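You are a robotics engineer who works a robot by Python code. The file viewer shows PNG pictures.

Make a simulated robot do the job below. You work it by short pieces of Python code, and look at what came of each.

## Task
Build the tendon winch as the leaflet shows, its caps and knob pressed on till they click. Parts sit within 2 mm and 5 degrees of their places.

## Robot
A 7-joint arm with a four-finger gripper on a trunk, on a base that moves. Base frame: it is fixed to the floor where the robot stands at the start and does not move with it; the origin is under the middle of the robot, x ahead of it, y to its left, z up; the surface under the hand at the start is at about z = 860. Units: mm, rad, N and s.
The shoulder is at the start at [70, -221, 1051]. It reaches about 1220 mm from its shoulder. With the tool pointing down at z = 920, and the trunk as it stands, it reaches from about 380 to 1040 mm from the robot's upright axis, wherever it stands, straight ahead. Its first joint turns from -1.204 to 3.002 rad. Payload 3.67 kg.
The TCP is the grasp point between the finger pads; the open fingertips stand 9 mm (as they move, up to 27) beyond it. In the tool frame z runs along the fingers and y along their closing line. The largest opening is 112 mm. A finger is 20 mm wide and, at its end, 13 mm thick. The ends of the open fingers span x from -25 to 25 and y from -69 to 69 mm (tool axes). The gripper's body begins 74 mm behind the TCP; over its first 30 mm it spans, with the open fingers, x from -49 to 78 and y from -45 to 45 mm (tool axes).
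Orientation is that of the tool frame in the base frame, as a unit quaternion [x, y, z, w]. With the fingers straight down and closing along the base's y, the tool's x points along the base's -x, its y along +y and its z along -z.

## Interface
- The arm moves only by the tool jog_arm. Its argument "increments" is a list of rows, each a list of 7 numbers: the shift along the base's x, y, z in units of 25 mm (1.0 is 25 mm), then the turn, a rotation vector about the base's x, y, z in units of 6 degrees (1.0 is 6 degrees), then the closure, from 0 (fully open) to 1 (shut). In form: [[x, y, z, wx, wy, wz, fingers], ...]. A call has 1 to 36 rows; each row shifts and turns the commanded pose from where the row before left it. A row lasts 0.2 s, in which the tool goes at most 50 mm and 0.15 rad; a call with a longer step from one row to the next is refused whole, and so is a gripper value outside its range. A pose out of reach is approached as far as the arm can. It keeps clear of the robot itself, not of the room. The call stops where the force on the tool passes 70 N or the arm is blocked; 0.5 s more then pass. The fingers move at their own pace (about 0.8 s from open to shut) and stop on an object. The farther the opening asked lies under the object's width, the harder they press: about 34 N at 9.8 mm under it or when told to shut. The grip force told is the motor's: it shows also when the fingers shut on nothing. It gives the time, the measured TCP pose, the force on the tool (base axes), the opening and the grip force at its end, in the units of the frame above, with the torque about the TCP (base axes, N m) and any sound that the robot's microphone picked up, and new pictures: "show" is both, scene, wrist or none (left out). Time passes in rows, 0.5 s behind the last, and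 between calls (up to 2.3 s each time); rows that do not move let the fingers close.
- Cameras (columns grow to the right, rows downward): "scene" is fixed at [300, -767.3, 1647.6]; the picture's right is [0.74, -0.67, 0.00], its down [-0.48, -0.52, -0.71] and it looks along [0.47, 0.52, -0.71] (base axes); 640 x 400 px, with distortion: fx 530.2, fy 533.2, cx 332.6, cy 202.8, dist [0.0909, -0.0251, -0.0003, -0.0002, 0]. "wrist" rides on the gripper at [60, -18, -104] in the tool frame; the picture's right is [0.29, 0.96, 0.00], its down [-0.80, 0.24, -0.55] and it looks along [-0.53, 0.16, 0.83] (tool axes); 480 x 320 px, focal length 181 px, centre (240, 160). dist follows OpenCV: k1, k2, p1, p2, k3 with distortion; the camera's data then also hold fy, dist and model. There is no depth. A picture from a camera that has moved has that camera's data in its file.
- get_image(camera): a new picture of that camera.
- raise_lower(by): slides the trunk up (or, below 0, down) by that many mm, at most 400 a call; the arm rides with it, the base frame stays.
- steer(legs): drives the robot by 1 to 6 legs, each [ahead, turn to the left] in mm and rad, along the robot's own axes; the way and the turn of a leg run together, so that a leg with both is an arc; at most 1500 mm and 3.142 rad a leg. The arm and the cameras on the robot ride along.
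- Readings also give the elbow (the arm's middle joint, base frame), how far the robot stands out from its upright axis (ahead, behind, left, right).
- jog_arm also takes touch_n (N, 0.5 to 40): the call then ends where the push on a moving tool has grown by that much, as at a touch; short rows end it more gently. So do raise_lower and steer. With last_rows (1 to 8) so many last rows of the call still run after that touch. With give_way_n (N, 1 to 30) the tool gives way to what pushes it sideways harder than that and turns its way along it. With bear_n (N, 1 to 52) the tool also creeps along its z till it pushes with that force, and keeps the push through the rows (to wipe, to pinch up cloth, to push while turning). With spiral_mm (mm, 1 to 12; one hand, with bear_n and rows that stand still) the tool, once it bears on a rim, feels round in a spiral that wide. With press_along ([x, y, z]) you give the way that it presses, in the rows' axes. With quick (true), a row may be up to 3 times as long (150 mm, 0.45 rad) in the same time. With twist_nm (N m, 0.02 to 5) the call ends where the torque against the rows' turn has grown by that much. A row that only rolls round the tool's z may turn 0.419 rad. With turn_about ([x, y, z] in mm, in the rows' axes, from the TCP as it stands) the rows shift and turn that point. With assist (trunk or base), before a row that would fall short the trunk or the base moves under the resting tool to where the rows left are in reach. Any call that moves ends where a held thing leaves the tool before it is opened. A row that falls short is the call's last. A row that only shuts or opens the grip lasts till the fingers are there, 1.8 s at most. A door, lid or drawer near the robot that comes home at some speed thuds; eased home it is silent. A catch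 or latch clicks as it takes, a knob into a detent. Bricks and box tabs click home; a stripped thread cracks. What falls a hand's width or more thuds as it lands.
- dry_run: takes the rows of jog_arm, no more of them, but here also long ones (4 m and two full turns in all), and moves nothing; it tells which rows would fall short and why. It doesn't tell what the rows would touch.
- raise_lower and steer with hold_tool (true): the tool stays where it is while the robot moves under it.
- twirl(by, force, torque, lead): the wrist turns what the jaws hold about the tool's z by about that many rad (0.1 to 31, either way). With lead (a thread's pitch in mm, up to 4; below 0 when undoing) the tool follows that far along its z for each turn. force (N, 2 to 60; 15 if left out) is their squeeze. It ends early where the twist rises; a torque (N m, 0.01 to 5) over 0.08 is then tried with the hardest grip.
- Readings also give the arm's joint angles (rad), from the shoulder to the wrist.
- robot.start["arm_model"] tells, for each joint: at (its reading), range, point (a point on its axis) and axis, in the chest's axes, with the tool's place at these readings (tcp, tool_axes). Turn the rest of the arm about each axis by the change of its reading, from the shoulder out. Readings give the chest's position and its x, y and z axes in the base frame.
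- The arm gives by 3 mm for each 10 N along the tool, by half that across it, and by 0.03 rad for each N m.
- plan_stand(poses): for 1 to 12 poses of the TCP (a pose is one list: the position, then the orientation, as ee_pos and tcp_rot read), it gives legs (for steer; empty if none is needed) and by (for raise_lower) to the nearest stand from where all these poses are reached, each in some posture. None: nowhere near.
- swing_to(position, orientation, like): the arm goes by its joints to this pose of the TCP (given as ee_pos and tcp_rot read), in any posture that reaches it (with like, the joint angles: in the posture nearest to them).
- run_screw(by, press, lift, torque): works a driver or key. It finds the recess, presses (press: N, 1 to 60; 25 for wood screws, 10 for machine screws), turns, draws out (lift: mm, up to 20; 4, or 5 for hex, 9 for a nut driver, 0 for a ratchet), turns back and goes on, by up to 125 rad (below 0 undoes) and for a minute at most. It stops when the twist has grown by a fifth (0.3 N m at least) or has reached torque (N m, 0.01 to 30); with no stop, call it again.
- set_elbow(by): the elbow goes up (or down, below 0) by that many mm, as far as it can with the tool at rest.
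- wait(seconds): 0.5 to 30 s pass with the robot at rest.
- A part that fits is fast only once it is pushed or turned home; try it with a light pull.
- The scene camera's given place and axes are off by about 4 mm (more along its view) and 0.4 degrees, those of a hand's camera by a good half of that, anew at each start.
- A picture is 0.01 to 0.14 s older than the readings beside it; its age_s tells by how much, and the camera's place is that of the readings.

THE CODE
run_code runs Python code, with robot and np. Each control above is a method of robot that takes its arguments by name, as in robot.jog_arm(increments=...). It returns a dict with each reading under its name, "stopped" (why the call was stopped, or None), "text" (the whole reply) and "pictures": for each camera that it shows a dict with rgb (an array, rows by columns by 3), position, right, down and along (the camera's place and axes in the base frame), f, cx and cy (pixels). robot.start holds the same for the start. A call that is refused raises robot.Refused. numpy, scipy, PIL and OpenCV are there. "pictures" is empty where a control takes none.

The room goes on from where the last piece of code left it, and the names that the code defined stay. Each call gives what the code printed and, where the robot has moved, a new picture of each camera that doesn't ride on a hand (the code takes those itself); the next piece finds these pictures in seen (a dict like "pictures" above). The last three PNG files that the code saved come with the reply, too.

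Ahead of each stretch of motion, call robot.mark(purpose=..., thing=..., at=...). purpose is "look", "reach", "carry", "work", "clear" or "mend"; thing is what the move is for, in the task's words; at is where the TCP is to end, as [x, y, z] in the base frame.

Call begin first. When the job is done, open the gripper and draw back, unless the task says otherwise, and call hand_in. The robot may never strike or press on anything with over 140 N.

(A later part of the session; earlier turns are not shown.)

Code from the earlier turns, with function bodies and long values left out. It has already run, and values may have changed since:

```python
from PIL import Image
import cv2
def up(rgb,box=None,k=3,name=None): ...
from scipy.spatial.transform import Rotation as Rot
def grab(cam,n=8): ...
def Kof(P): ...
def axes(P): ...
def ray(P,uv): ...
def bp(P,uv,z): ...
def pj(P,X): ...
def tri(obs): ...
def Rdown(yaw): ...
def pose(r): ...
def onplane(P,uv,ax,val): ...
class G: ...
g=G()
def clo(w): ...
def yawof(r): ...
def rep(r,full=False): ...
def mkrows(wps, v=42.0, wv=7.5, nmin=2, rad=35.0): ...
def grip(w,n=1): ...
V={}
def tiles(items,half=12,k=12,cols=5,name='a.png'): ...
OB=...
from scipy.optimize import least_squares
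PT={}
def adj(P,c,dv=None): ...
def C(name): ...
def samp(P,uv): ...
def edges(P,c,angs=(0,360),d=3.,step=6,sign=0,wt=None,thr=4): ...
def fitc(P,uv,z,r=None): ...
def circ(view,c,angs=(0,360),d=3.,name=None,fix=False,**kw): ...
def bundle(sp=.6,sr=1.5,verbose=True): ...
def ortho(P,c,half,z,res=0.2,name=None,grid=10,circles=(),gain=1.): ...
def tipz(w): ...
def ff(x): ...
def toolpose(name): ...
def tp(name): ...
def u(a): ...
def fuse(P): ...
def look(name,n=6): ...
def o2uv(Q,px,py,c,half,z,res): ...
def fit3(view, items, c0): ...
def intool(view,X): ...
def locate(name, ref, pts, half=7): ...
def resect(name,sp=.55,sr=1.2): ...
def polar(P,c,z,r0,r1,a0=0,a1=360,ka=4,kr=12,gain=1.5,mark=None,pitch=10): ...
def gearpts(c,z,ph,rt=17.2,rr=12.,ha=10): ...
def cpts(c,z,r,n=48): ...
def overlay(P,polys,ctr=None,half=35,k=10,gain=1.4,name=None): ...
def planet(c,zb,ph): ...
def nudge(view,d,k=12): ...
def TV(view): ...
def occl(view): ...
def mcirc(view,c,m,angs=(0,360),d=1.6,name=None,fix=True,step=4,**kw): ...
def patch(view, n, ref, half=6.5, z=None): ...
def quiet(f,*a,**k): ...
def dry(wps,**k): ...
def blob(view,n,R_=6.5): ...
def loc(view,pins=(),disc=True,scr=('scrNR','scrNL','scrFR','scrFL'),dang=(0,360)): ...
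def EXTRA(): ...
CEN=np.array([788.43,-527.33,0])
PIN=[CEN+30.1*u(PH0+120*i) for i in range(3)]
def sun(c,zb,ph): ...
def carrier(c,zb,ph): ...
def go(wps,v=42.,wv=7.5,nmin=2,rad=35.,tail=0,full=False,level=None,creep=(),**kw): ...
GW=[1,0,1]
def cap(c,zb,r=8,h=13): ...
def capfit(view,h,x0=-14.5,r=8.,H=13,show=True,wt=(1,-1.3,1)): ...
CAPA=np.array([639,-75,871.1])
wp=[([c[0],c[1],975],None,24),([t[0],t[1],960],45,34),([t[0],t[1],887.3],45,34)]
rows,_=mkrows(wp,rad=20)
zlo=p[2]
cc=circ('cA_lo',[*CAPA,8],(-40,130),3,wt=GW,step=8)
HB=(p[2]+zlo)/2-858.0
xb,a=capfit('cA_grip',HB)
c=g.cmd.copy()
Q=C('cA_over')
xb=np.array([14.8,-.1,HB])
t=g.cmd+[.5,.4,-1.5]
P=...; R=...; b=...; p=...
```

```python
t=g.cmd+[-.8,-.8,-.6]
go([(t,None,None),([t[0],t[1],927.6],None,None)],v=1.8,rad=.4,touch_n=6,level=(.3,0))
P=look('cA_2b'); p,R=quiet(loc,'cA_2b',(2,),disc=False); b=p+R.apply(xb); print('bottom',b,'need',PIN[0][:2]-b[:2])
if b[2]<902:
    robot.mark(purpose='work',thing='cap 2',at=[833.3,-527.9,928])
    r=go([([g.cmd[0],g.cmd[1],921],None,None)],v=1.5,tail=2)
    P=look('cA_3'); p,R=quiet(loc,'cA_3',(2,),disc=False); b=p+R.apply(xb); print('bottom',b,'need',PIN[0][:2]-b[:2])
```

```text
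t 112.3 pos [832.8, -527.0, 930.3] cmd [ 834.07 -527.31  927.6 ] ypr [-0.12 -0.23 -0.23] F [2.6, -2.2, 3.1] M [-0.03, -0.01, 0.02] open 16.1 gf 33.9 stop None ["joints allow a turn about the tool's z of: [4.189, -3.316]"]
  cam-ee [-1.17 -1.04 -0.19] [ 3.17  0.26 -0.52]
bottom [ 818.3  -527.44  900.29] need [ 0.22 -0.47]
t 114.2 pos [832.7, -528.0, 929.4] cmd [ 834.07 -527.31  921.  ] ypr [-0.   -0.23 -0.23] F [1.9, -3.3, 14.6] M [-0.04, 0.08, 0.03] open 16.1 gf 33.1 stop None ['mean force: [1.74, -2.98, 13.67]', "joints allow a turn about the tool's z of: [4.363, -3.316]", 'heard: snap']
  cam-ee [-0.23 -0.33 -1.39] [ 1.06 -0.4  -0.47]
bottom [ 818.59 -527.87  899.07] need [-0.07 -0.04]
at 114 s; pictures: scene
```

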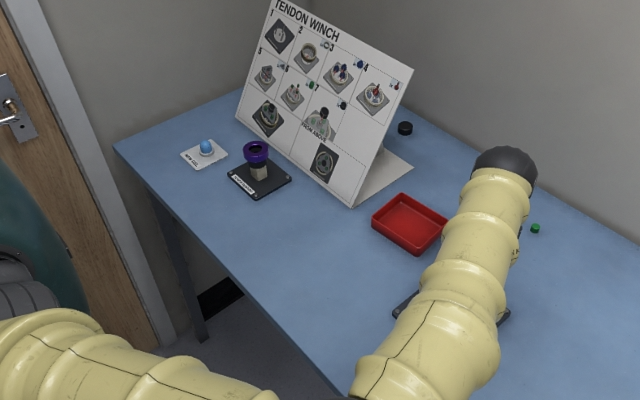

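```python
robot.mark(purpose='work',thing='cap 2',at=[833.3,-527.9,929])
r=go([([g.cmd[0],g.cmd[1],930.6],None,None)],v=3,tail=2)
P=look('cA_4'); p,R=quiet(loc,'cA_4',(2,),disc=False); b=p+R.apply(xb); print('bottom',b)
for v in ('cA_2b','cA_3','cA_4'): print(v,[np.round(OB.get((n,v),(0,0)),2) for n in ('pin2','scrFR')])
if r['mean force'][2]<-2.5:
    robot.mark(purpose='clear',thing='cap 2',at=[833,-528,970])
    grip(24)
    CAPC=np.array([1059.5,-515.5,871.1]); t=CAPC+15*u(-45)+[1.2,.8,0]; c=g.cmd.copy()
    wp=[([c[0],c[1],965],None,24),([t[0],t[1],955],-40,34),([t[0],t[1],887.5],-45,34)]
    rows,_=mkrows(wp,rad=20); assert 'every row' in robot.dry_run(increments=[[float(x) for x in r] for r in rows])['text']
    robot.mark(purpose='reach',thing='cap 3',at=[float(t[0]),float(t[1]),888])
    go(wp,rad=20,creep=(3,1.5,.7))
    P=look('cC_lo'); p,R=tp('cC_lo'); up(P['rgb'],None,2,'b.png'); zlo=p[2]
    cc=circ('cC_lo',[*CAPC,8],(-130,40),3,wt=GW,step=8); print('in tool',intool('cC_lo',cc[:3]))
    V['S8']=grab('scene',8)
    overlay(C('S8'),carrier(CEN,892.6,-1.1)[:1]+cap(PIN[1],898.4)+cap(PIN[0],898.4),half=45,k=10,gain=1.2,name='a.png')
```

```text
t 115.9 pos [832.7, -528.2, 929.5] cmd [ 834.07 -527.31  930.6 ] ypr [ 0.   -0.23  0.23] F [-0.9, -0.8, -6.1] M [0.01, -0.01, 0.0] open 16.1 gf 33.5 stop None ['mean force: [-0.47, -1.39, -5.78]', "joints allow a turn about the tool's z of: [4.189, -3.316]"]
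  cam-ee [ 1.47  0.01 -0.93] [-0.73 -1.13 -2.17]
bottom [ 818.6  -527.84  899.  ]
cA_2b [array([226.33,  35.74]), array([171.51, 125.88])]
cA_3 [array([227.13,  35.32]), array([171.72, 126.06])]
cA_4 [array([227.05,  35.33]), array([171.37, 126.37])]
t 117.5 pos [832.8, -528.2, 929.6] cmd [ 834.07 -527.31  930.6 ] ypr [ 0.   -0.34  0.23] F [-1.1, 0.1, -0.4] M [-0.05, -0.01, -0.01] open 24.1 gf 0.0 stop None ['mean force: [0.45, 0.1, -0.29]', "joints allow a turn about the tool's z of: [4.189, -3.316]"]
t 120.8 pos [1070.6, -525.6, 890.0] cmd [1071.31 -525.31  887.5 ] ypr [-45.28  -0.21  -0.09] F [0.9, 0.8, 0.3] M [0.01, 0.01, 0.03] open 33.3 gf 0.1 stop None ["joints allow a turn about the tool's z of: [2.967, -3.84]"]
  cam-ee [-1.81  0.13 -1.39] [-0.5   1.06  0.18]
cC_lo tool [1069.69 -525.54  889.3 ] ypr [-45.28  -0.18  -0.1 ] ee [1070.6, -525.6, 890.0] cmd [1071.31 -525.31  887.5 ]
None cC_lo [1058.66 -515.58  871.1     8.17] n 20 / 22 rms 0.09
in tool [14.9  -0.85 18.15]
at 121 s; pictures: scene, b.png, a.png
```

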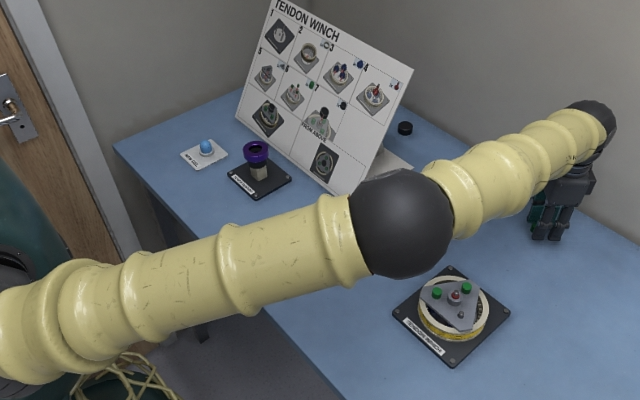

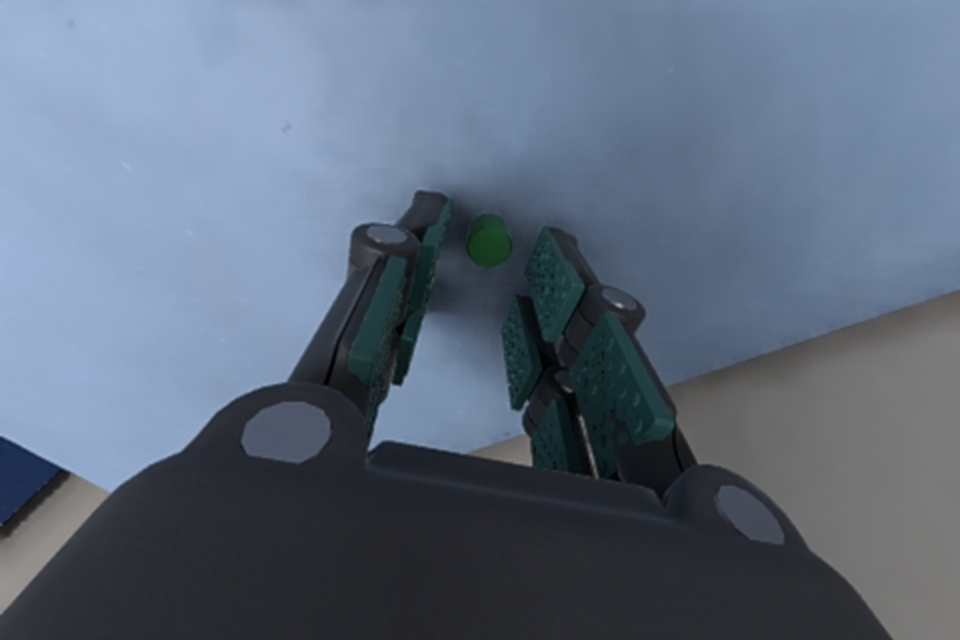

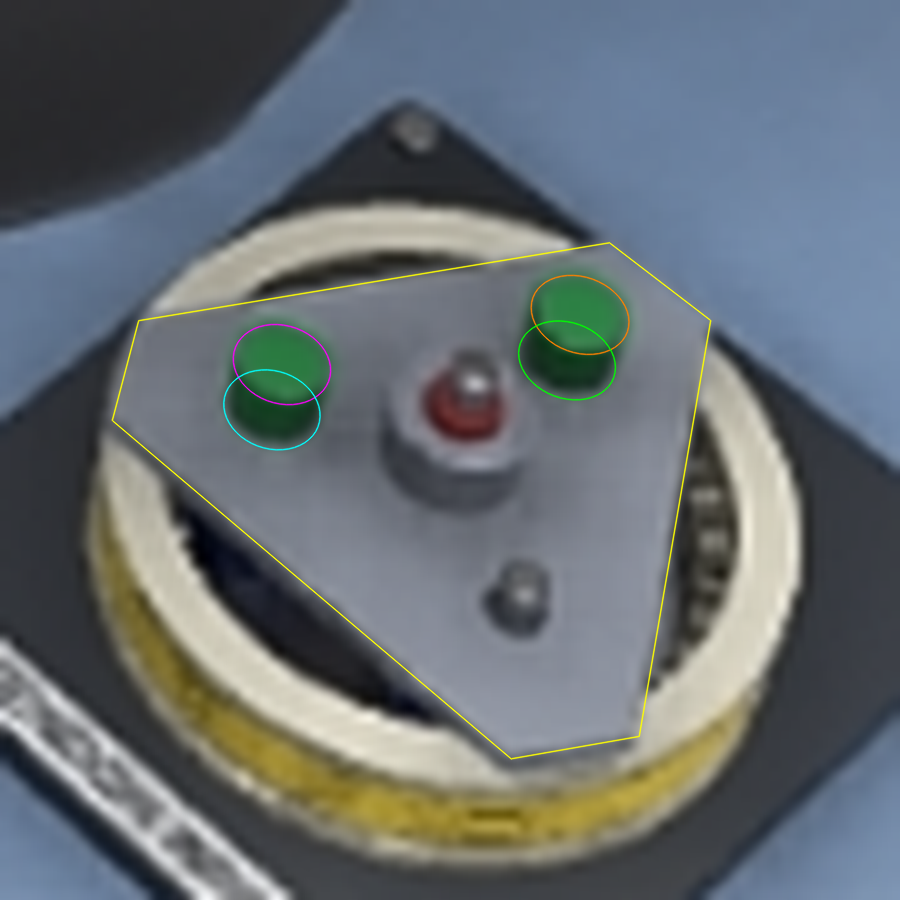

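```python
grip(0)
P=look('cC_grip'); p,R=tp('cC_grip'); HB=(p[2]+zlo)/2-858.2
assert 13<g.r['opening']<18
xb,a=capfit('cC_grip',HB); xb0=xb
t=PIN[2]+xb[0]*u(-90)+[.8,.6,0]
robot.mark(purpose='carry',thing='cap 3',at=[float(t[0]),float(t[1]),929])
c=g.cmd.copy(); wp=[([c[0],c[1],960],None,0),([t[0],t[1],978],-90,0),([t[0],t[1],908+HB+2.5],-90,0)]
rows,_=mkrows(wp,rad=22); assert 'every row' in robot.dry_run(increments=[[float(x) for x in r] for r in rows])['text']
go(wp,rad=22,creep=(3,1.5,.7))
P=look('cC_over'); up(P['rgb'],None,3,'b.png'); p,R=loc('cC_over',(),disc=False); xb,b=capfit('cC_over',HB)
c=overlay(C('cC_over'),cap(PIN[1],898.7)+cap(PIN[0],898.7)+[cpts(CEN,912.4,12),cpts(CEN,924.6,3)],ctr=pj(C('cC_over'),CEN+[0,5,912]),half=60,k=5,gain=1.1)
Image.fromarray(np.hstack([a,b,c])).save('a.png')
b=p+R.apply(xb); print('HB',HB,'bottom',b,'need',PIN[2][:2]-b[:2])
for i in (0,1):
    Q=C('cC_over'); d=PIN[i]-Q['position']; a=np.degrees(np.arctan2(d[1],d[0])); cc=circ('cC_over',[*PIN[i][:2],911.3,8],(a-90,a+90),2,wt=(1,-1.3,1),step=8,fix=True); print(cc[:2]-PIN[i][:2])
```

```text
t 121.3 pos [1069.3, -525.7, 888.7] cmd [1071.31 -525.31  887.5 ] ypr [-45.28  -0.21  -0.09] F [0.7, 0.1, 0.2] M [-0.01, -0.01, 0.02] open 16.0 gf 32.9 stop None ['mean force: [-0.07, 0.22, 0.11]', "joints allow a turn about the tool's z of: [2.967, -3.84]"]
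  cam-ee [ 0.22  0.02 -0.75] [ 0.69 -0.36 -0.31]
cC_grip tool [1069.41 -525.69  888.32] ypr [-45.29  -0.22  -0.07] ee [1069.3, -525.7, 888.7] cmd [1071.31 -525.31  887.5 ]
cap in hand [-13.93   0.12] res -0.19 -0.08 rms 0.32
t 124.9 pos [774.1, -566.1, 944.1] cmd [ 773.68 -566.44  941.11] ypr [-90.16  -0.32  -0.16] F [0.6, 0.5, -0.2] M [-0.02, 0.01, 0.0] open 16.0 gf 33.9 stop None ["joints allow a turn about the tool's z of: [2.793, -4.887]"]
  cam-ee [-1.39  0.39 -1.74] [ 1.51  1.41 -0.96]
  scrNR area 56 [-1.02 -0.46  0.  ]
  scrFL area 53 [0.13 0.04 0.  ]
resect [-0.41 -0.65 -0.37 -0.27  0.24 -0.11] cost 0.6
cC_over tool [ 772.96 -566.58  942.87] ypr [-90.2   -0.27  -0.13] ee [774.1, -566.1, 944.1] cmd [ 773.68 -566.44  941.11]
cap in hand [-13.95   0.08] res -0.12 -0.1 rms 0.34
HB 30.61393414851409 bottom [ 773.23 -552.7   912.22] need [-0.35 -0.4 ]
None cC_over [ 817.96 -528.1   911.3     8.  ] n 23 / 23 rms 0.07
[-0.57 -0.19]
None cC_over [ 773.38 -501.26  911.3     8.  ] n 23 / 23 rms 0.04
[-0.5  -0.28]
at 125 s; pictures: scene, b.png, a.png
```

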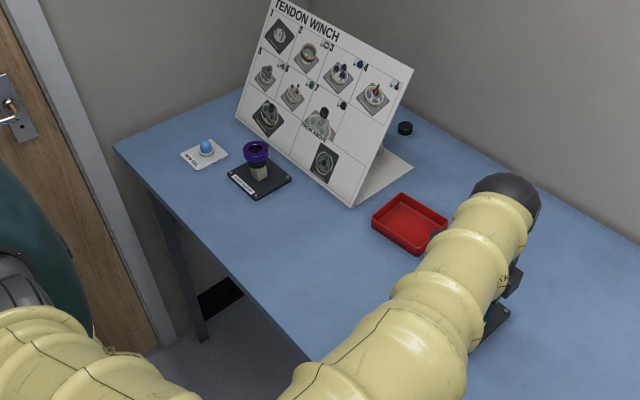

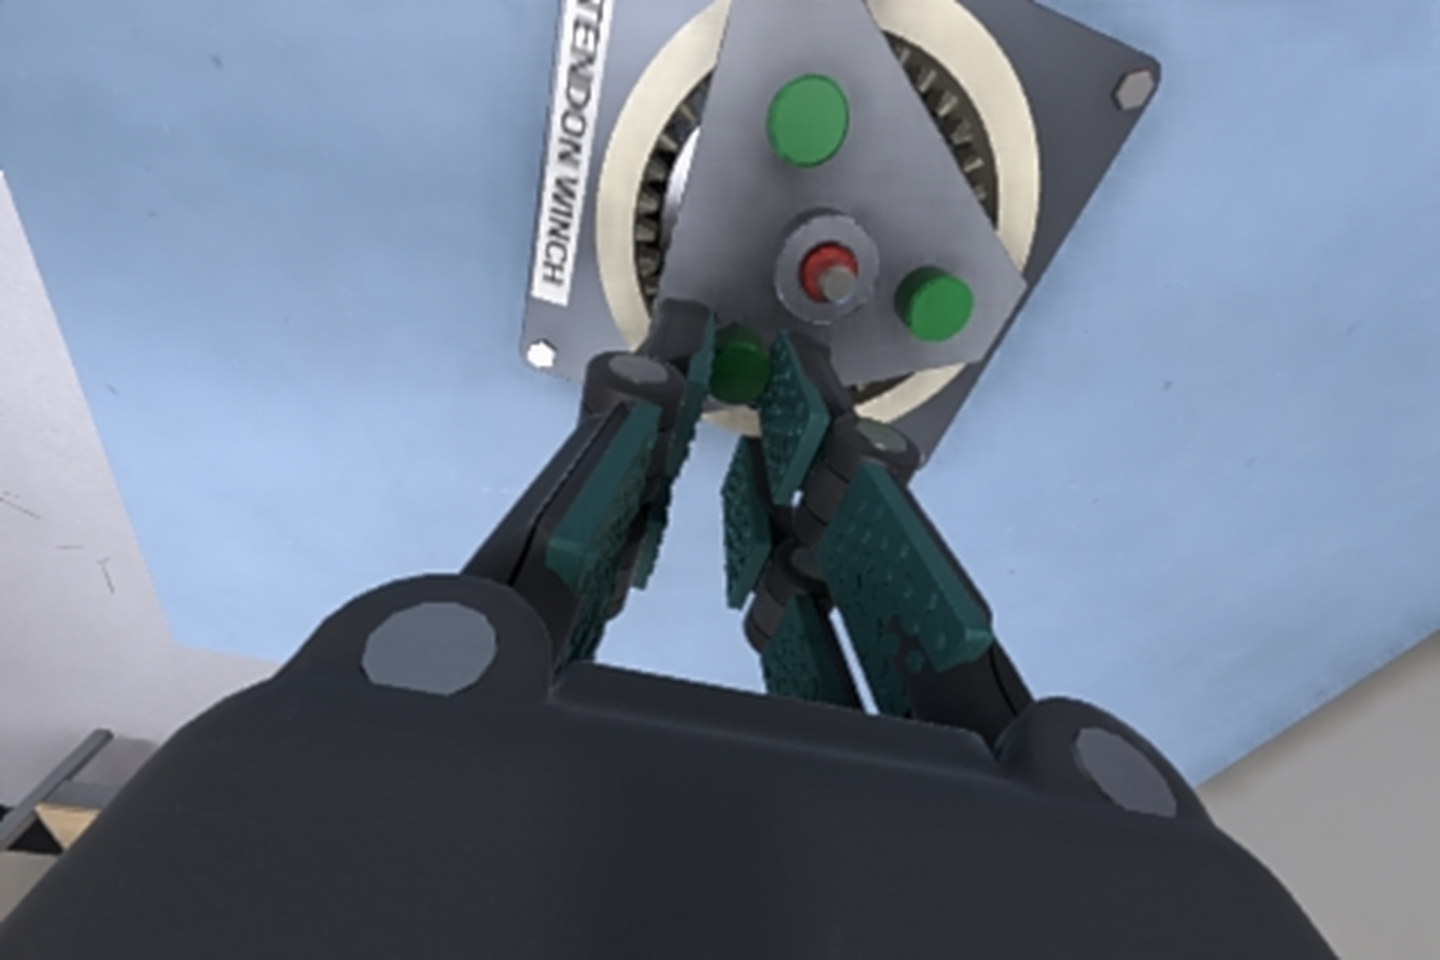

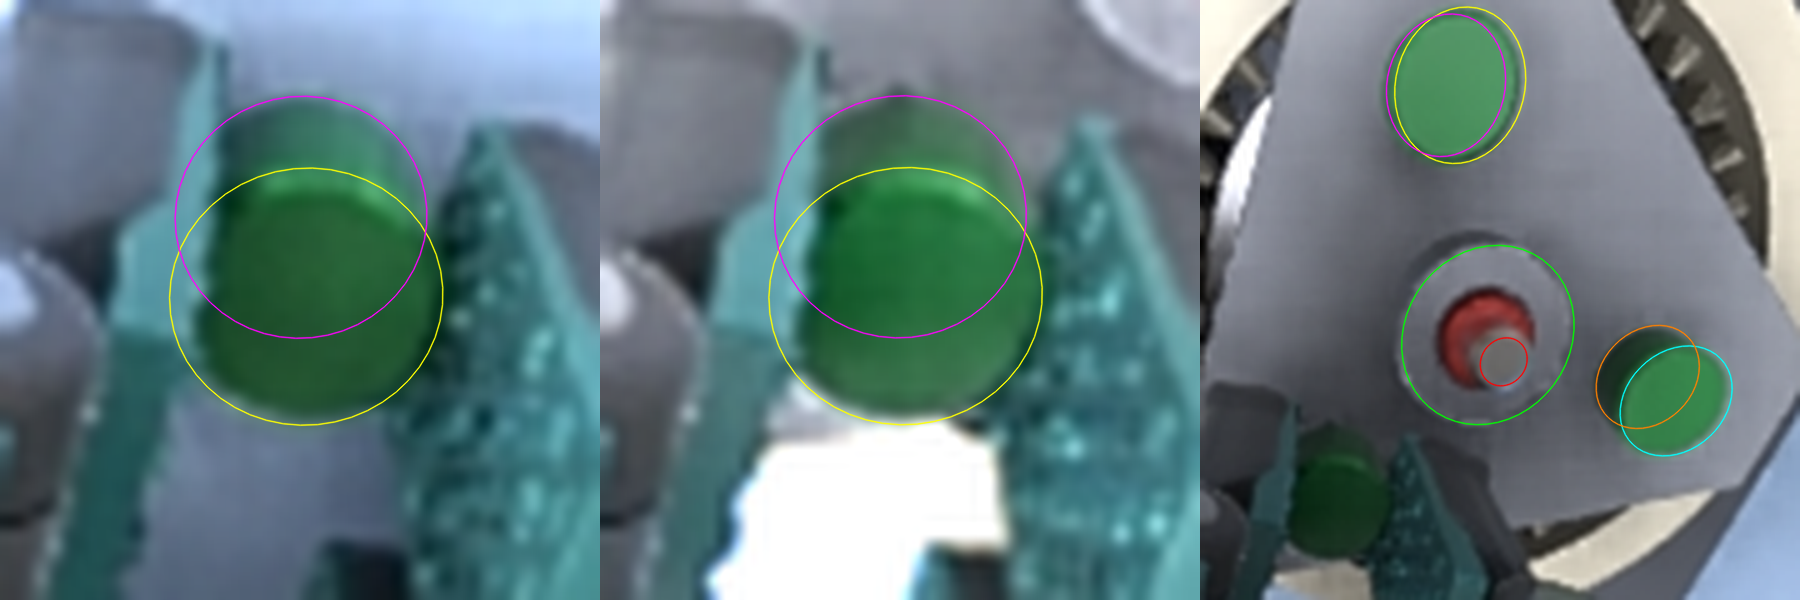

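```python
for i in range(3): PT['cap%d'%i]=np.r_[PIN[i][:2],911.3]
def loc2(view,caps):
    quiet(loc,view,(),disc=False); m=occl(view)
    for i in caps:
        Q=C(view); d=PIN[i]-Q['position']; a=np.degrees(np.arctan2(d[1],d[0])); cc=quiet(mcirc,view,[*PIN[i][:2],911.3,8],m,(a-90,a+90),2,wt=(1,-1.3,1),step=8)
        if cc is not None: OB[('cap%d'%i,view)]=tuple(pj(Q,cc[:3]))
    return resect(view,sp=.8)
t=g.cmd+[-.55,-.5,-1.5]
go([(t,None,None),([t[0],t[1],928.4],None,None)],v=1.8,rad=.4,touch_n=7)
P=look('cC_2'); p,R=loc2('cC_2',(0,1)); b=p+R.apply(xb); print('bottom',b,'need',PIN[2][:2]-b[:2])
if b[2]<902:
    robot.mark(purpose='work',thing='cap 3',at=[772.9,-567,929])
    r=go([([g.cmd[0],g.cmd[1],921.7],None,None)],v=1.5,tail=2)
    P=look('cC_3'); p,R=loc2('cC_3',(0,1)); b=p+R.apply(xb); print('bottom',b,'need',PIN[2][:2]-b[:2])
```

```text
t 127.3 pos [772.6, -567.2, 930.9] cmd [ 773.13 -566.94  928.4 ] ypr [-90.16  -0.24  -0.24] F [1.7, -1.0, 2.5] M [0.04, -0.04, -0.04] open 16.0 gf 34.5 stop None ["joints allow a turn about the tool's z of: [2.793, -4.887]"]
  cam-ee [-0.07  1.07 -1.37] [ 1.83 -0.59 -1.66]
resect [ 0.03 -0.34 -0.9  -0.48  0.31  0.12] cost 2.5
cC_2 tool [ 772.58 -567.05  929.34] ypr [-90.2   -0.24  -0.22] ee [772.6, -567.2, 930.9] cmd [ 773.13 -566.94  928.4 ]
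bottom [ 772.83 -553.22  898.67] need [0.05 0.12]
t 129.3 pos [771.6, -566.5, 929.2] cmd [ 773.13 -566.94  921.7 ] ypr [-90.16  -0.49  -0.32] F [-1.8, -8.9, 15.9] M [-0.04, 0.01, 0.04] open 16.0 gf 34.3 stop None ['mean force: [-0.03, -7.26, 14.42]', "joints allow a turn about the tool's z of: [2.793, -4.887]", 'heard: snap']
  cam-ee [ 1.32 -0.62 -0.73] [-0.16  2.02  1.93]
resect [ 0.52 -0.57 -0.68 -0.2  -0.01 -0.18] cost 2.3
cC_3 tool [ 772.77 -567.4   928.16] ypr [-90.12  -0.43  -0.34] ee [771.6, -566.5, 929.2] cmd [ 773.13 -566.94  921.7 ]
bottom [ 773.1  -553.63  897.47] need [-0.22  0.53]
at 129 s; pictures: scene
```

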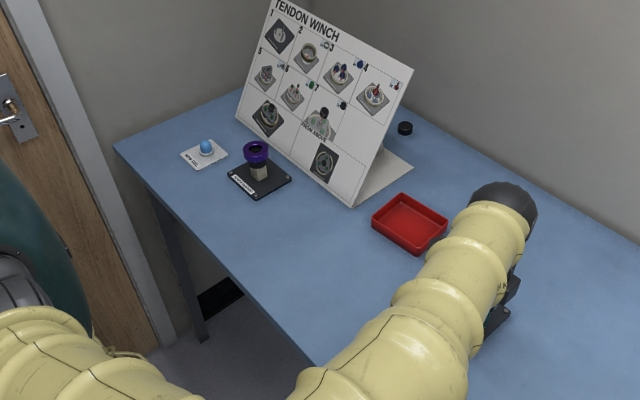

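```python
robot.mark(purpose='work',thing='cap 3',at=[772.9,-567,930])
r=go([([g.cmd[0],g.cmd[1],930.9],None,None)],v=3,tail=2)
P=look('cC_4'); p,R=loc2('cC_4',(0,1)); b=p+R.apply(xb); print('bottom',b)
AM=robot.start['arm_model']; AT=np.array(AM['at']); AP=np.array(AM['point']); AX=np.array(AM['axis']); AX/=np.linalg.norm(AX,axis=1)[:,None]
def fk(q,chest,cax=np.eye(3)):
    R=np.eye(3); t=np.zeros(3); pts=[]; ax=[]
    for i in range(7):
        pts.append(R@AP[i]+t); ax.append(R@AX[i]); Ri=Rot.from_rotvec(AX[i]*(q[i]-AT[i])).as_matrix(); t=t+R@(AP[i]-Ri@AP[i]); R=R@Ri
    pts.append(R@AM['tcp']+t); cax=np.array(cax)
    return np.array(pts)@cax+chest,np.array(ax)@cax,(np.array(AM['tool_axes'])@R.T)@cax
ims=[]
for sv,wv_ in (('S8','cC_lo'),('S3','plC_hi')):
    l=V[wv_]['r']; pts,ax,ta=fk(l['joint angles'],np.array(l['chest position']),l['chest axes']); print(pts,l['ee_pos'],l['elbow'])
    Q=C(sv); w_=pts[5]; dv=w_-Q['position']; dv/=np.linalg.norm(dv); n=np.cross(ax[4],dv); n/=np.linalg.norm(n)
    Sg,Tg=np.meshgrid(np.arange(-400,100,.4),np.arange(-100,100,.4)); uv=pj(Q,w_+Sg.reshape(-1,1)*ax[4]+Tg.reshape(-1,1)*n).reshape(*Sg.shape,2).astype(np.float32)-.5
    im=cv2.remap(Q['rgb'].astype(np.float32),uv[...,0],uv[...,1],cv2.INTER_CUBIC).clip(0,255).astype(np.uint8).copy()
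    for s_ in range(-400,100,20):
        for t_ in range(-100,100,10): cv2.circle(im,(int((s_+400)/.4),int((t_+100)/.4)),2 if (t_%50==0 and s_%100==0) else 0,(255,0,0),-1)
    ims.append(im)
Image.fromarray(np.vstack(ims)).save('a.png'); up(V['S8']['rgb'],(490,80,640,260),6,'b.png')
print(g.r['joint angles'],g.r['elbow'])
```

```text
t 131.0 pos [771.7, -566.5, 929.2] cmd [ 773.13 -566.94  930.9 ] ypr [-90.16  -0.16  -0.32] F [0.4, -0.5, -6.2] M [-0.12, 0.01, -0.02] open 16.0 gf 33.8 stop None ['mean force: [-0.44, -1.22, -5.61]', "joints allow a turn about the tool's z of: [2.793, -4.887]"]
  cam-ee [-0.01 -0.7  -0.1 ] [ 1.41  0.13 -0.35]
resect [ 1.18 -0.56 -1.1  -0.54 -0.06  0.11] cost 4.3
cC_4 tool [ 772.88 -567.46  928.09] ypr [-90.17  -0.16  -0.31] ee [771.7, -566.5, 929.2] cmd [ 773.13 -566.94  930.9 ]
bottom [ 773.09 -553.68  897.4 ]
[[ 226.59 -137.11 1049.5 ]
 [ 226.19 -222.41 1049.45]
 [ 331.27 -320.29 1110.59]
 [ 602.51 -533.07 1232.88]
 [ 757.75 -549.35 1209.16]
 [1068.34 -525.31 1111.62]
 [1068.58 -525.51 1056.62]
 [1069.52 -525.9   890.13]] [1070.6, -525.6, 890.0] [602.5, -534.3, 1232.7]
[[ 227.83 -137.49 1050.94]
 [ 227.46 -222.79 1050.91]
 [ 342.63 -300.54 1121.96]
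 [ 635.83 -460.3  1271.32]
 [ 788.49 -425.12 1251.66]
 [1076.55 -298.33 1165.02]
 [1076.76 -298.28 1110.02]
 [1077.54 -297.84  943.53]] [1077.5, -298.1, 944.2] [633.6, -460.7, 1268.2]
[2.896, 1.033, 0.049, 1.876, -1.124, -1.218, 1.878] [326.2, -669.8, 1302.4]
at 131 s; pictures: scene, a.png, b.png
```

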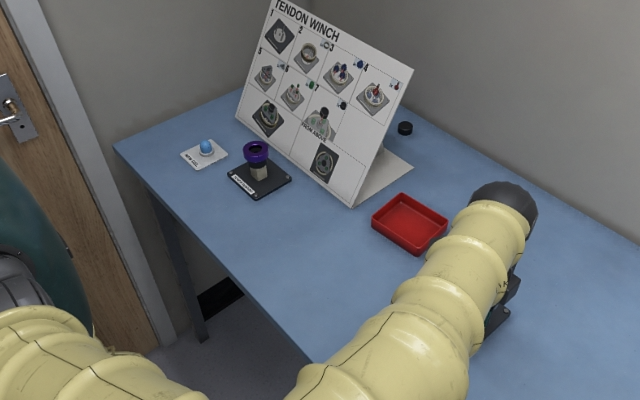

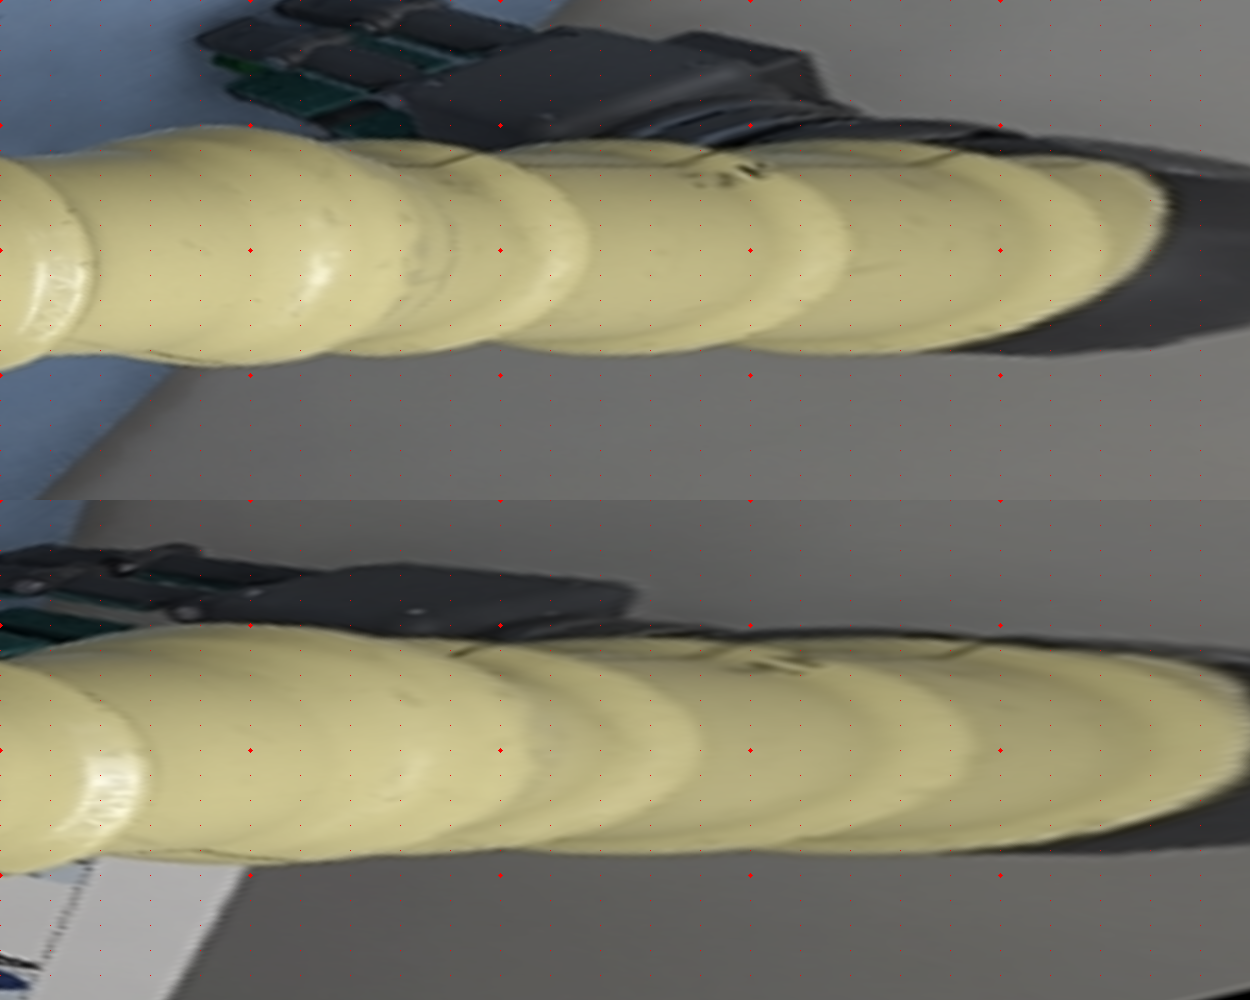

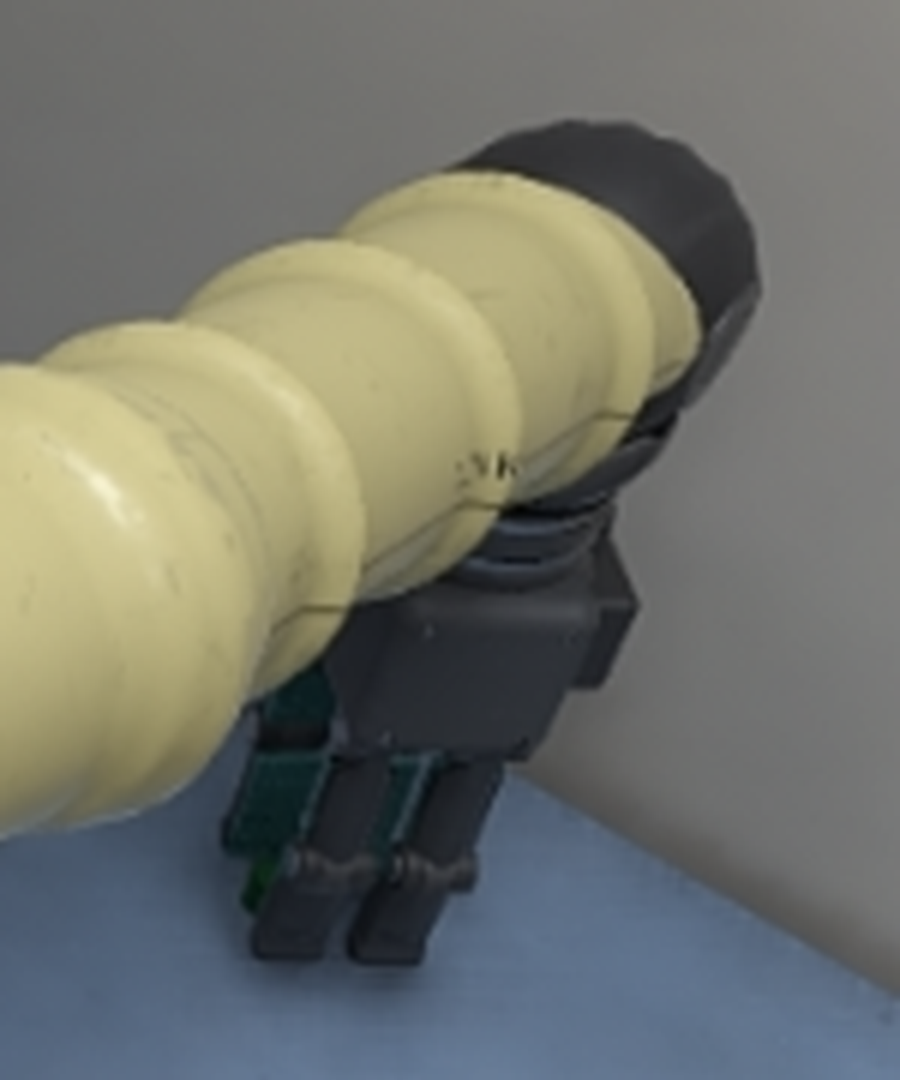

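```python
SC=C('S0'); LT=onplane(SC,[(414.3,69.3)],1,-233.5)[0]; print('leaflet top',LT)
EA=LT+[3,0,0]; EB=EA+[4,425,0]
def clear(pts):
    A=pts[5]+np.linspace(0,1,80)[:,None]*(pts[4]-pts[5]); B=EA+np.linspace(0,1,200)[:,None]*(EB-EA)
    return np.linalg.norm(A[:,None]-B[None],axis=2).min()-44
def ik(tcp,chest,ey,q0):
    def f(q):
        pts,ax,ta=fk(q,chest); return np.r_[pts[7]-tcp,(ta-np.diag([-1,1,-1])).ravel()*300,(pts[3][1]-ey)*.3]
    s=least_squares(f,q0); return s.x,fk(s.x,chest)[0],s.cost
KN=PT['knob'].copy()
for dx in (0,70):
  for dz in (0,200,340):
    out=[]
    for ey in (-180,-260,-330,-380):
        q,pts,c_=ik([KN[0],KN[1],894],np.array([158+dx,-1,1050+dz]),ey,V['plC_hi']['r']['joint angles']); out.append('ey %d ez %d clr %.0f'%(pts[3][1],pts[3][2],clear(pts)))
    print(dx,dz,out)
for uv in ((0,188),(50,230),(78,290),(93,340),(150,360),(180,399)):
    d=ray(SC,uv)[0]; o_=SC['position']; tt=((np.array([160,0])-o_[:2])@d[:2])/(d[:2]@d[:2]); X=o_+tt*d; print(uv,X,np.linalg.norm(X[:2]-[160,0]).round())
for v in ('plC_hi','plC_grip'):
    Q=C(v); d=KN-Q['position']; a=np.degrees(np.arctan2(d[1],d[0])); circ(v,[*KN,17],(a-85,a+85),3,wt=(1,1,1))
Image.fromarray(np.hstack([overlay(C('plC_hi'),cap(KN,858,17,17.6),half=30,k=10,gain=2),overlay(C('plC_grip'),cap(KN,858,17,17.6),half=30,k=10,gain=2),overlay(SC,cap(KN,858,17,17.6),half=15,k=20,gain=2)])).save('a.png')
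up(V['plC_grip']['rgb'],None,2.5,'b.png')
```

```text
leaflet top [ 984.93 -233.5  1123.1 ]
0 0 ['ey -180 ez 1318 clr 7', 'ey -260 ez 1302 clr 5', 'ey -330 ez 1260 clr -4', 'ey -380 ez 1196 clr -22']
0 200 ['ey -180 ez 1403 clr 28', 'ey -260 ez 1385 clr 26', 'ey -330 ez 1339 clr 17', 'ey -380 ez 1269 clr -2']
0 340 ['ey -180 ez 1430 clr 35', 'ey -260 ez 1408 clr 32', 'ey -330 ez 1350 clr 19', 'ey -369 ez 1240 clr -16']
70 0 ['ey -180 ez 1374 clr 21', 'ey -260 ez 1362 clr 20', 'ey -329 ez 1330 clr 15', 'ey -379 ez 1289 clr 7']
70 200 ['ey -179 ez 1459 clr 42', 'ey -260 ez 1444 clr 41', 'ey -330 ez 1410 clr 37', 'ey -380 ez 1367 clr 29']
70 340 ['ey -180 ez 1489 clr 49', 'ey -260 ez 1473 clr 48', 'ey -330 ez 1434 clr 43', 'ey -380 ez 1385 clr 34']
(0, 188) [ 323.08   -5.21 1092.52] 163.0
(50, 230) [350.66 -13.08 984.53] 191.0
(78, 290) [341.22 -10.14 821.94] 182.0
(93, 340) [319.51  -4.34 662.29] 160.0
(150, 360) [394.12 -30.15 518.23] 236.0
(180, 399) [415.7  -40.97 303.51] 259.0
None plC_hi [1107.81 -130.49  875.6    17.14] n 27 / 29 rms 0.21
None plC_grip [1107.34 -131.32  875.6    16.84] n 26 / 29 rms 0.14
at 131 s; pictures: a.png, b.png
```

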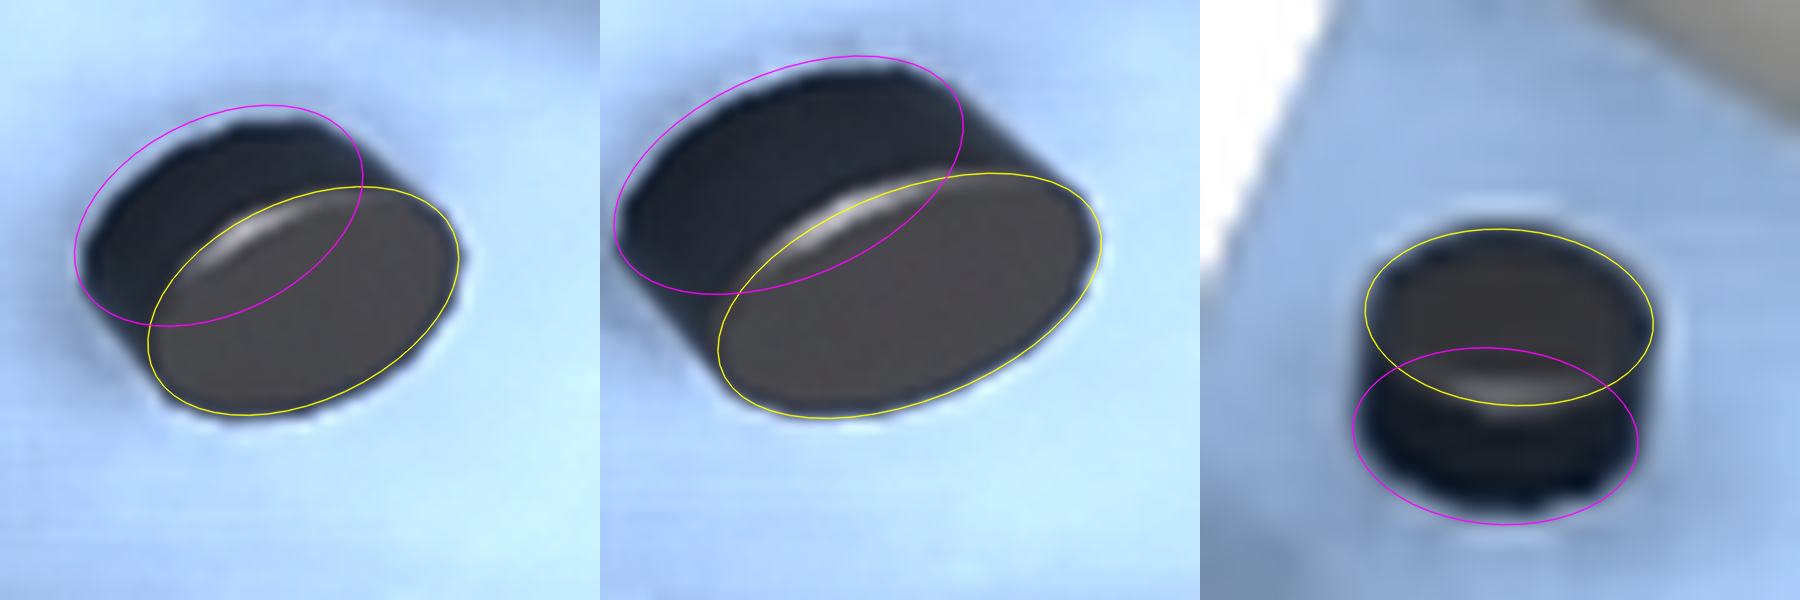

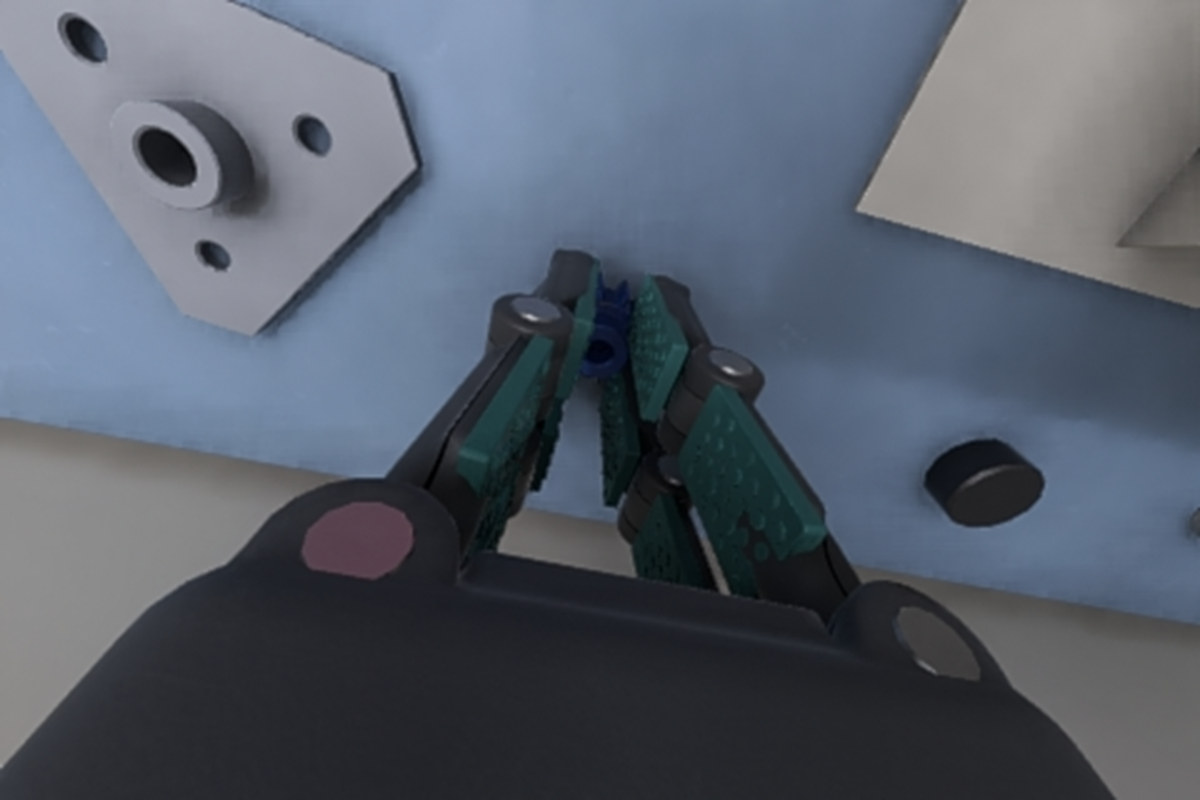

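```python
robot.mark(purpose='clear',thing='cap 3',at=[773,-567,1130])
grip(24)
r=rep(robot.raise_lower(by=200)); 
assert not r['stopped']
robot.mark(purpose='reach',thing='knob',at=[1107.3,-131,894])
r=rep(robot.steer(legs=[[70,0]]),True)
```

```text
t 132.6 pos [771.7, -566.6, 929.1] cmd [ 773.13 -566.94  930.9 ] ypr [-90.16  -0.24  -0.08] F [-0.2, -1.3, 0.0] M [0.0, -0.02, 0.0] open 23.9 gf 0.1 stop None ['mean force: [0.44, -0.02, -0.72]', "joints allow a turn about the tool's z of: [2.793, -4.887]"]
t 135.6 pos [772.5, -568.2, 1128.5] cmd [ 773.13 -566.94  930.9 ] ypr [-90.16  -0.24  -0.08] F [0.3, -0.5, 0.8] M [0.0, -0.01, 0.01] open 23.9 gf 0.0 stop None []
t: 137.2
ee_pos: [841.2, -568.7, 1130.3]
tcp_rot: [0.709, 0.705, 0.001, 0.003]
ft_force: [-0.8, 0.9, 0.1]
moment: [0.0, 0.0, 0.0]
opening: 23.9
grasp_force: 0.2
joint angles: [2.899, 1.033, 0.045, 1.876, -1.121, -1.218, 1.874]
elbow: [392.8, -667.7, 1501.3]
trunk travel left (down, up): [-698.0, 142.0]
robot x, y, heading: [227.9, 0.5, -0.01]
stands out: [673.0, 280.0, 300.0, 760.0]
chest position: [228.4, -0.9, 1249.5]
chest axes: [[1.0, -0.0062, 0.0001], [0.0062, 1.0, 0.0002], [-0.0001, -0.0002, 1.0]]
at 137 s; pictures: scene
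```

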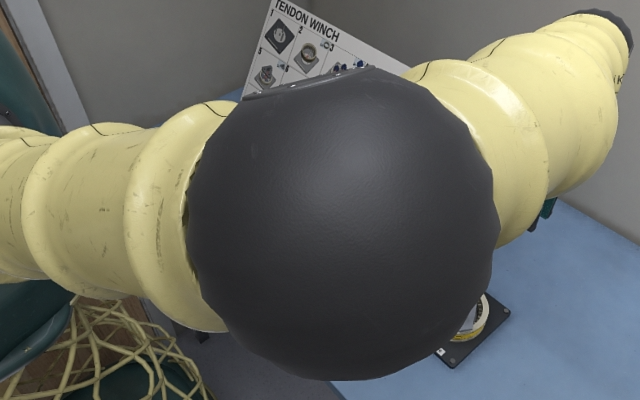

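```python
P=look('after_caps'); p,R=tp('after_caps'); up(P['rgb'],None,2,'a.png')
g.cmd=p+[.7,.5,-.5]; g.yaw=-90.3
KN=np.array([1107.3,-131,875.6])
wp=[([1100,-350,1020],-5,50),([1107,-250,985],0,52),([1107.5,-130.7,972],0,52)]
dry(wp,rad=60)
go(wp,rad=60,v=36,level=(.1,.22))
P=look('kn_hi'); p,R=tp('kn_hi'); up(P['rgb'],None,2.5,'b.png')
l=g.r; pts,ax,ta=fk(l['joint angles'],np.array(l['chest position']),l['chest axes']); print('elbow',l['elbow'],'chest',l['chest position'],'clear now',clear(pts))
q,pts,c_=ik([KN[0],KN[1],893],np.array(l['chest position']),l['elbow'][1],l['joint angles']); print('at grasp',clear(pts),pts[3],c_)
cc=circ('kn_hi',[*KN,17],(-60,100),4,wt=(1,1,1))
```

```text
cam-ee [-0.51  0.01 -0.88] [ 0.94 -0.11  0.49]
after_caps tool [ 840.94 -568.69 1129.86] ypr [-90.31  -0.33  -0.14] ee [841.2, -568.7, 1130.3] cmd [ 773.13 -566.94  930.9 ]
dry: 19 every row is in reach
t 141.6 pos [1108.7, -131.8, 973.4] cmd [1107.5 -130.7  972. ] ypr [-0.23  0.11  0.34] F [0.4, 0.5, 0.3] M [0.0, 0.01, 0.0] open 51.3 gf 0.0 stop None ["joints allow a turn about the tool's z of: [3.142, -3.84]"]
  cam-ee [-0.95 -0.49 -0.68] [ 0.87 -1.87  0.59]
kn_hi tool [1108.22 -132.05  973.06] ypr [-0.21  0.06  0.37] ee [1108.7, -131.8, 973.4] cmd [1107.5 -130.7  972. ]
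elbow [764.1, -387.7, 1415.6] chest [228.9, -0.9, 1249.8] clear now 85.24918816215123
at grasp 27.35119744069293 [ 781.09 -387.7  1358.3 ] 2.4502495961732753e-09
None kn_hi [1107.77 -130.88  875.6    17.49] n 25 / 27 rms 0.15
at 142 s; pictures: scene, a.png, b.png
```

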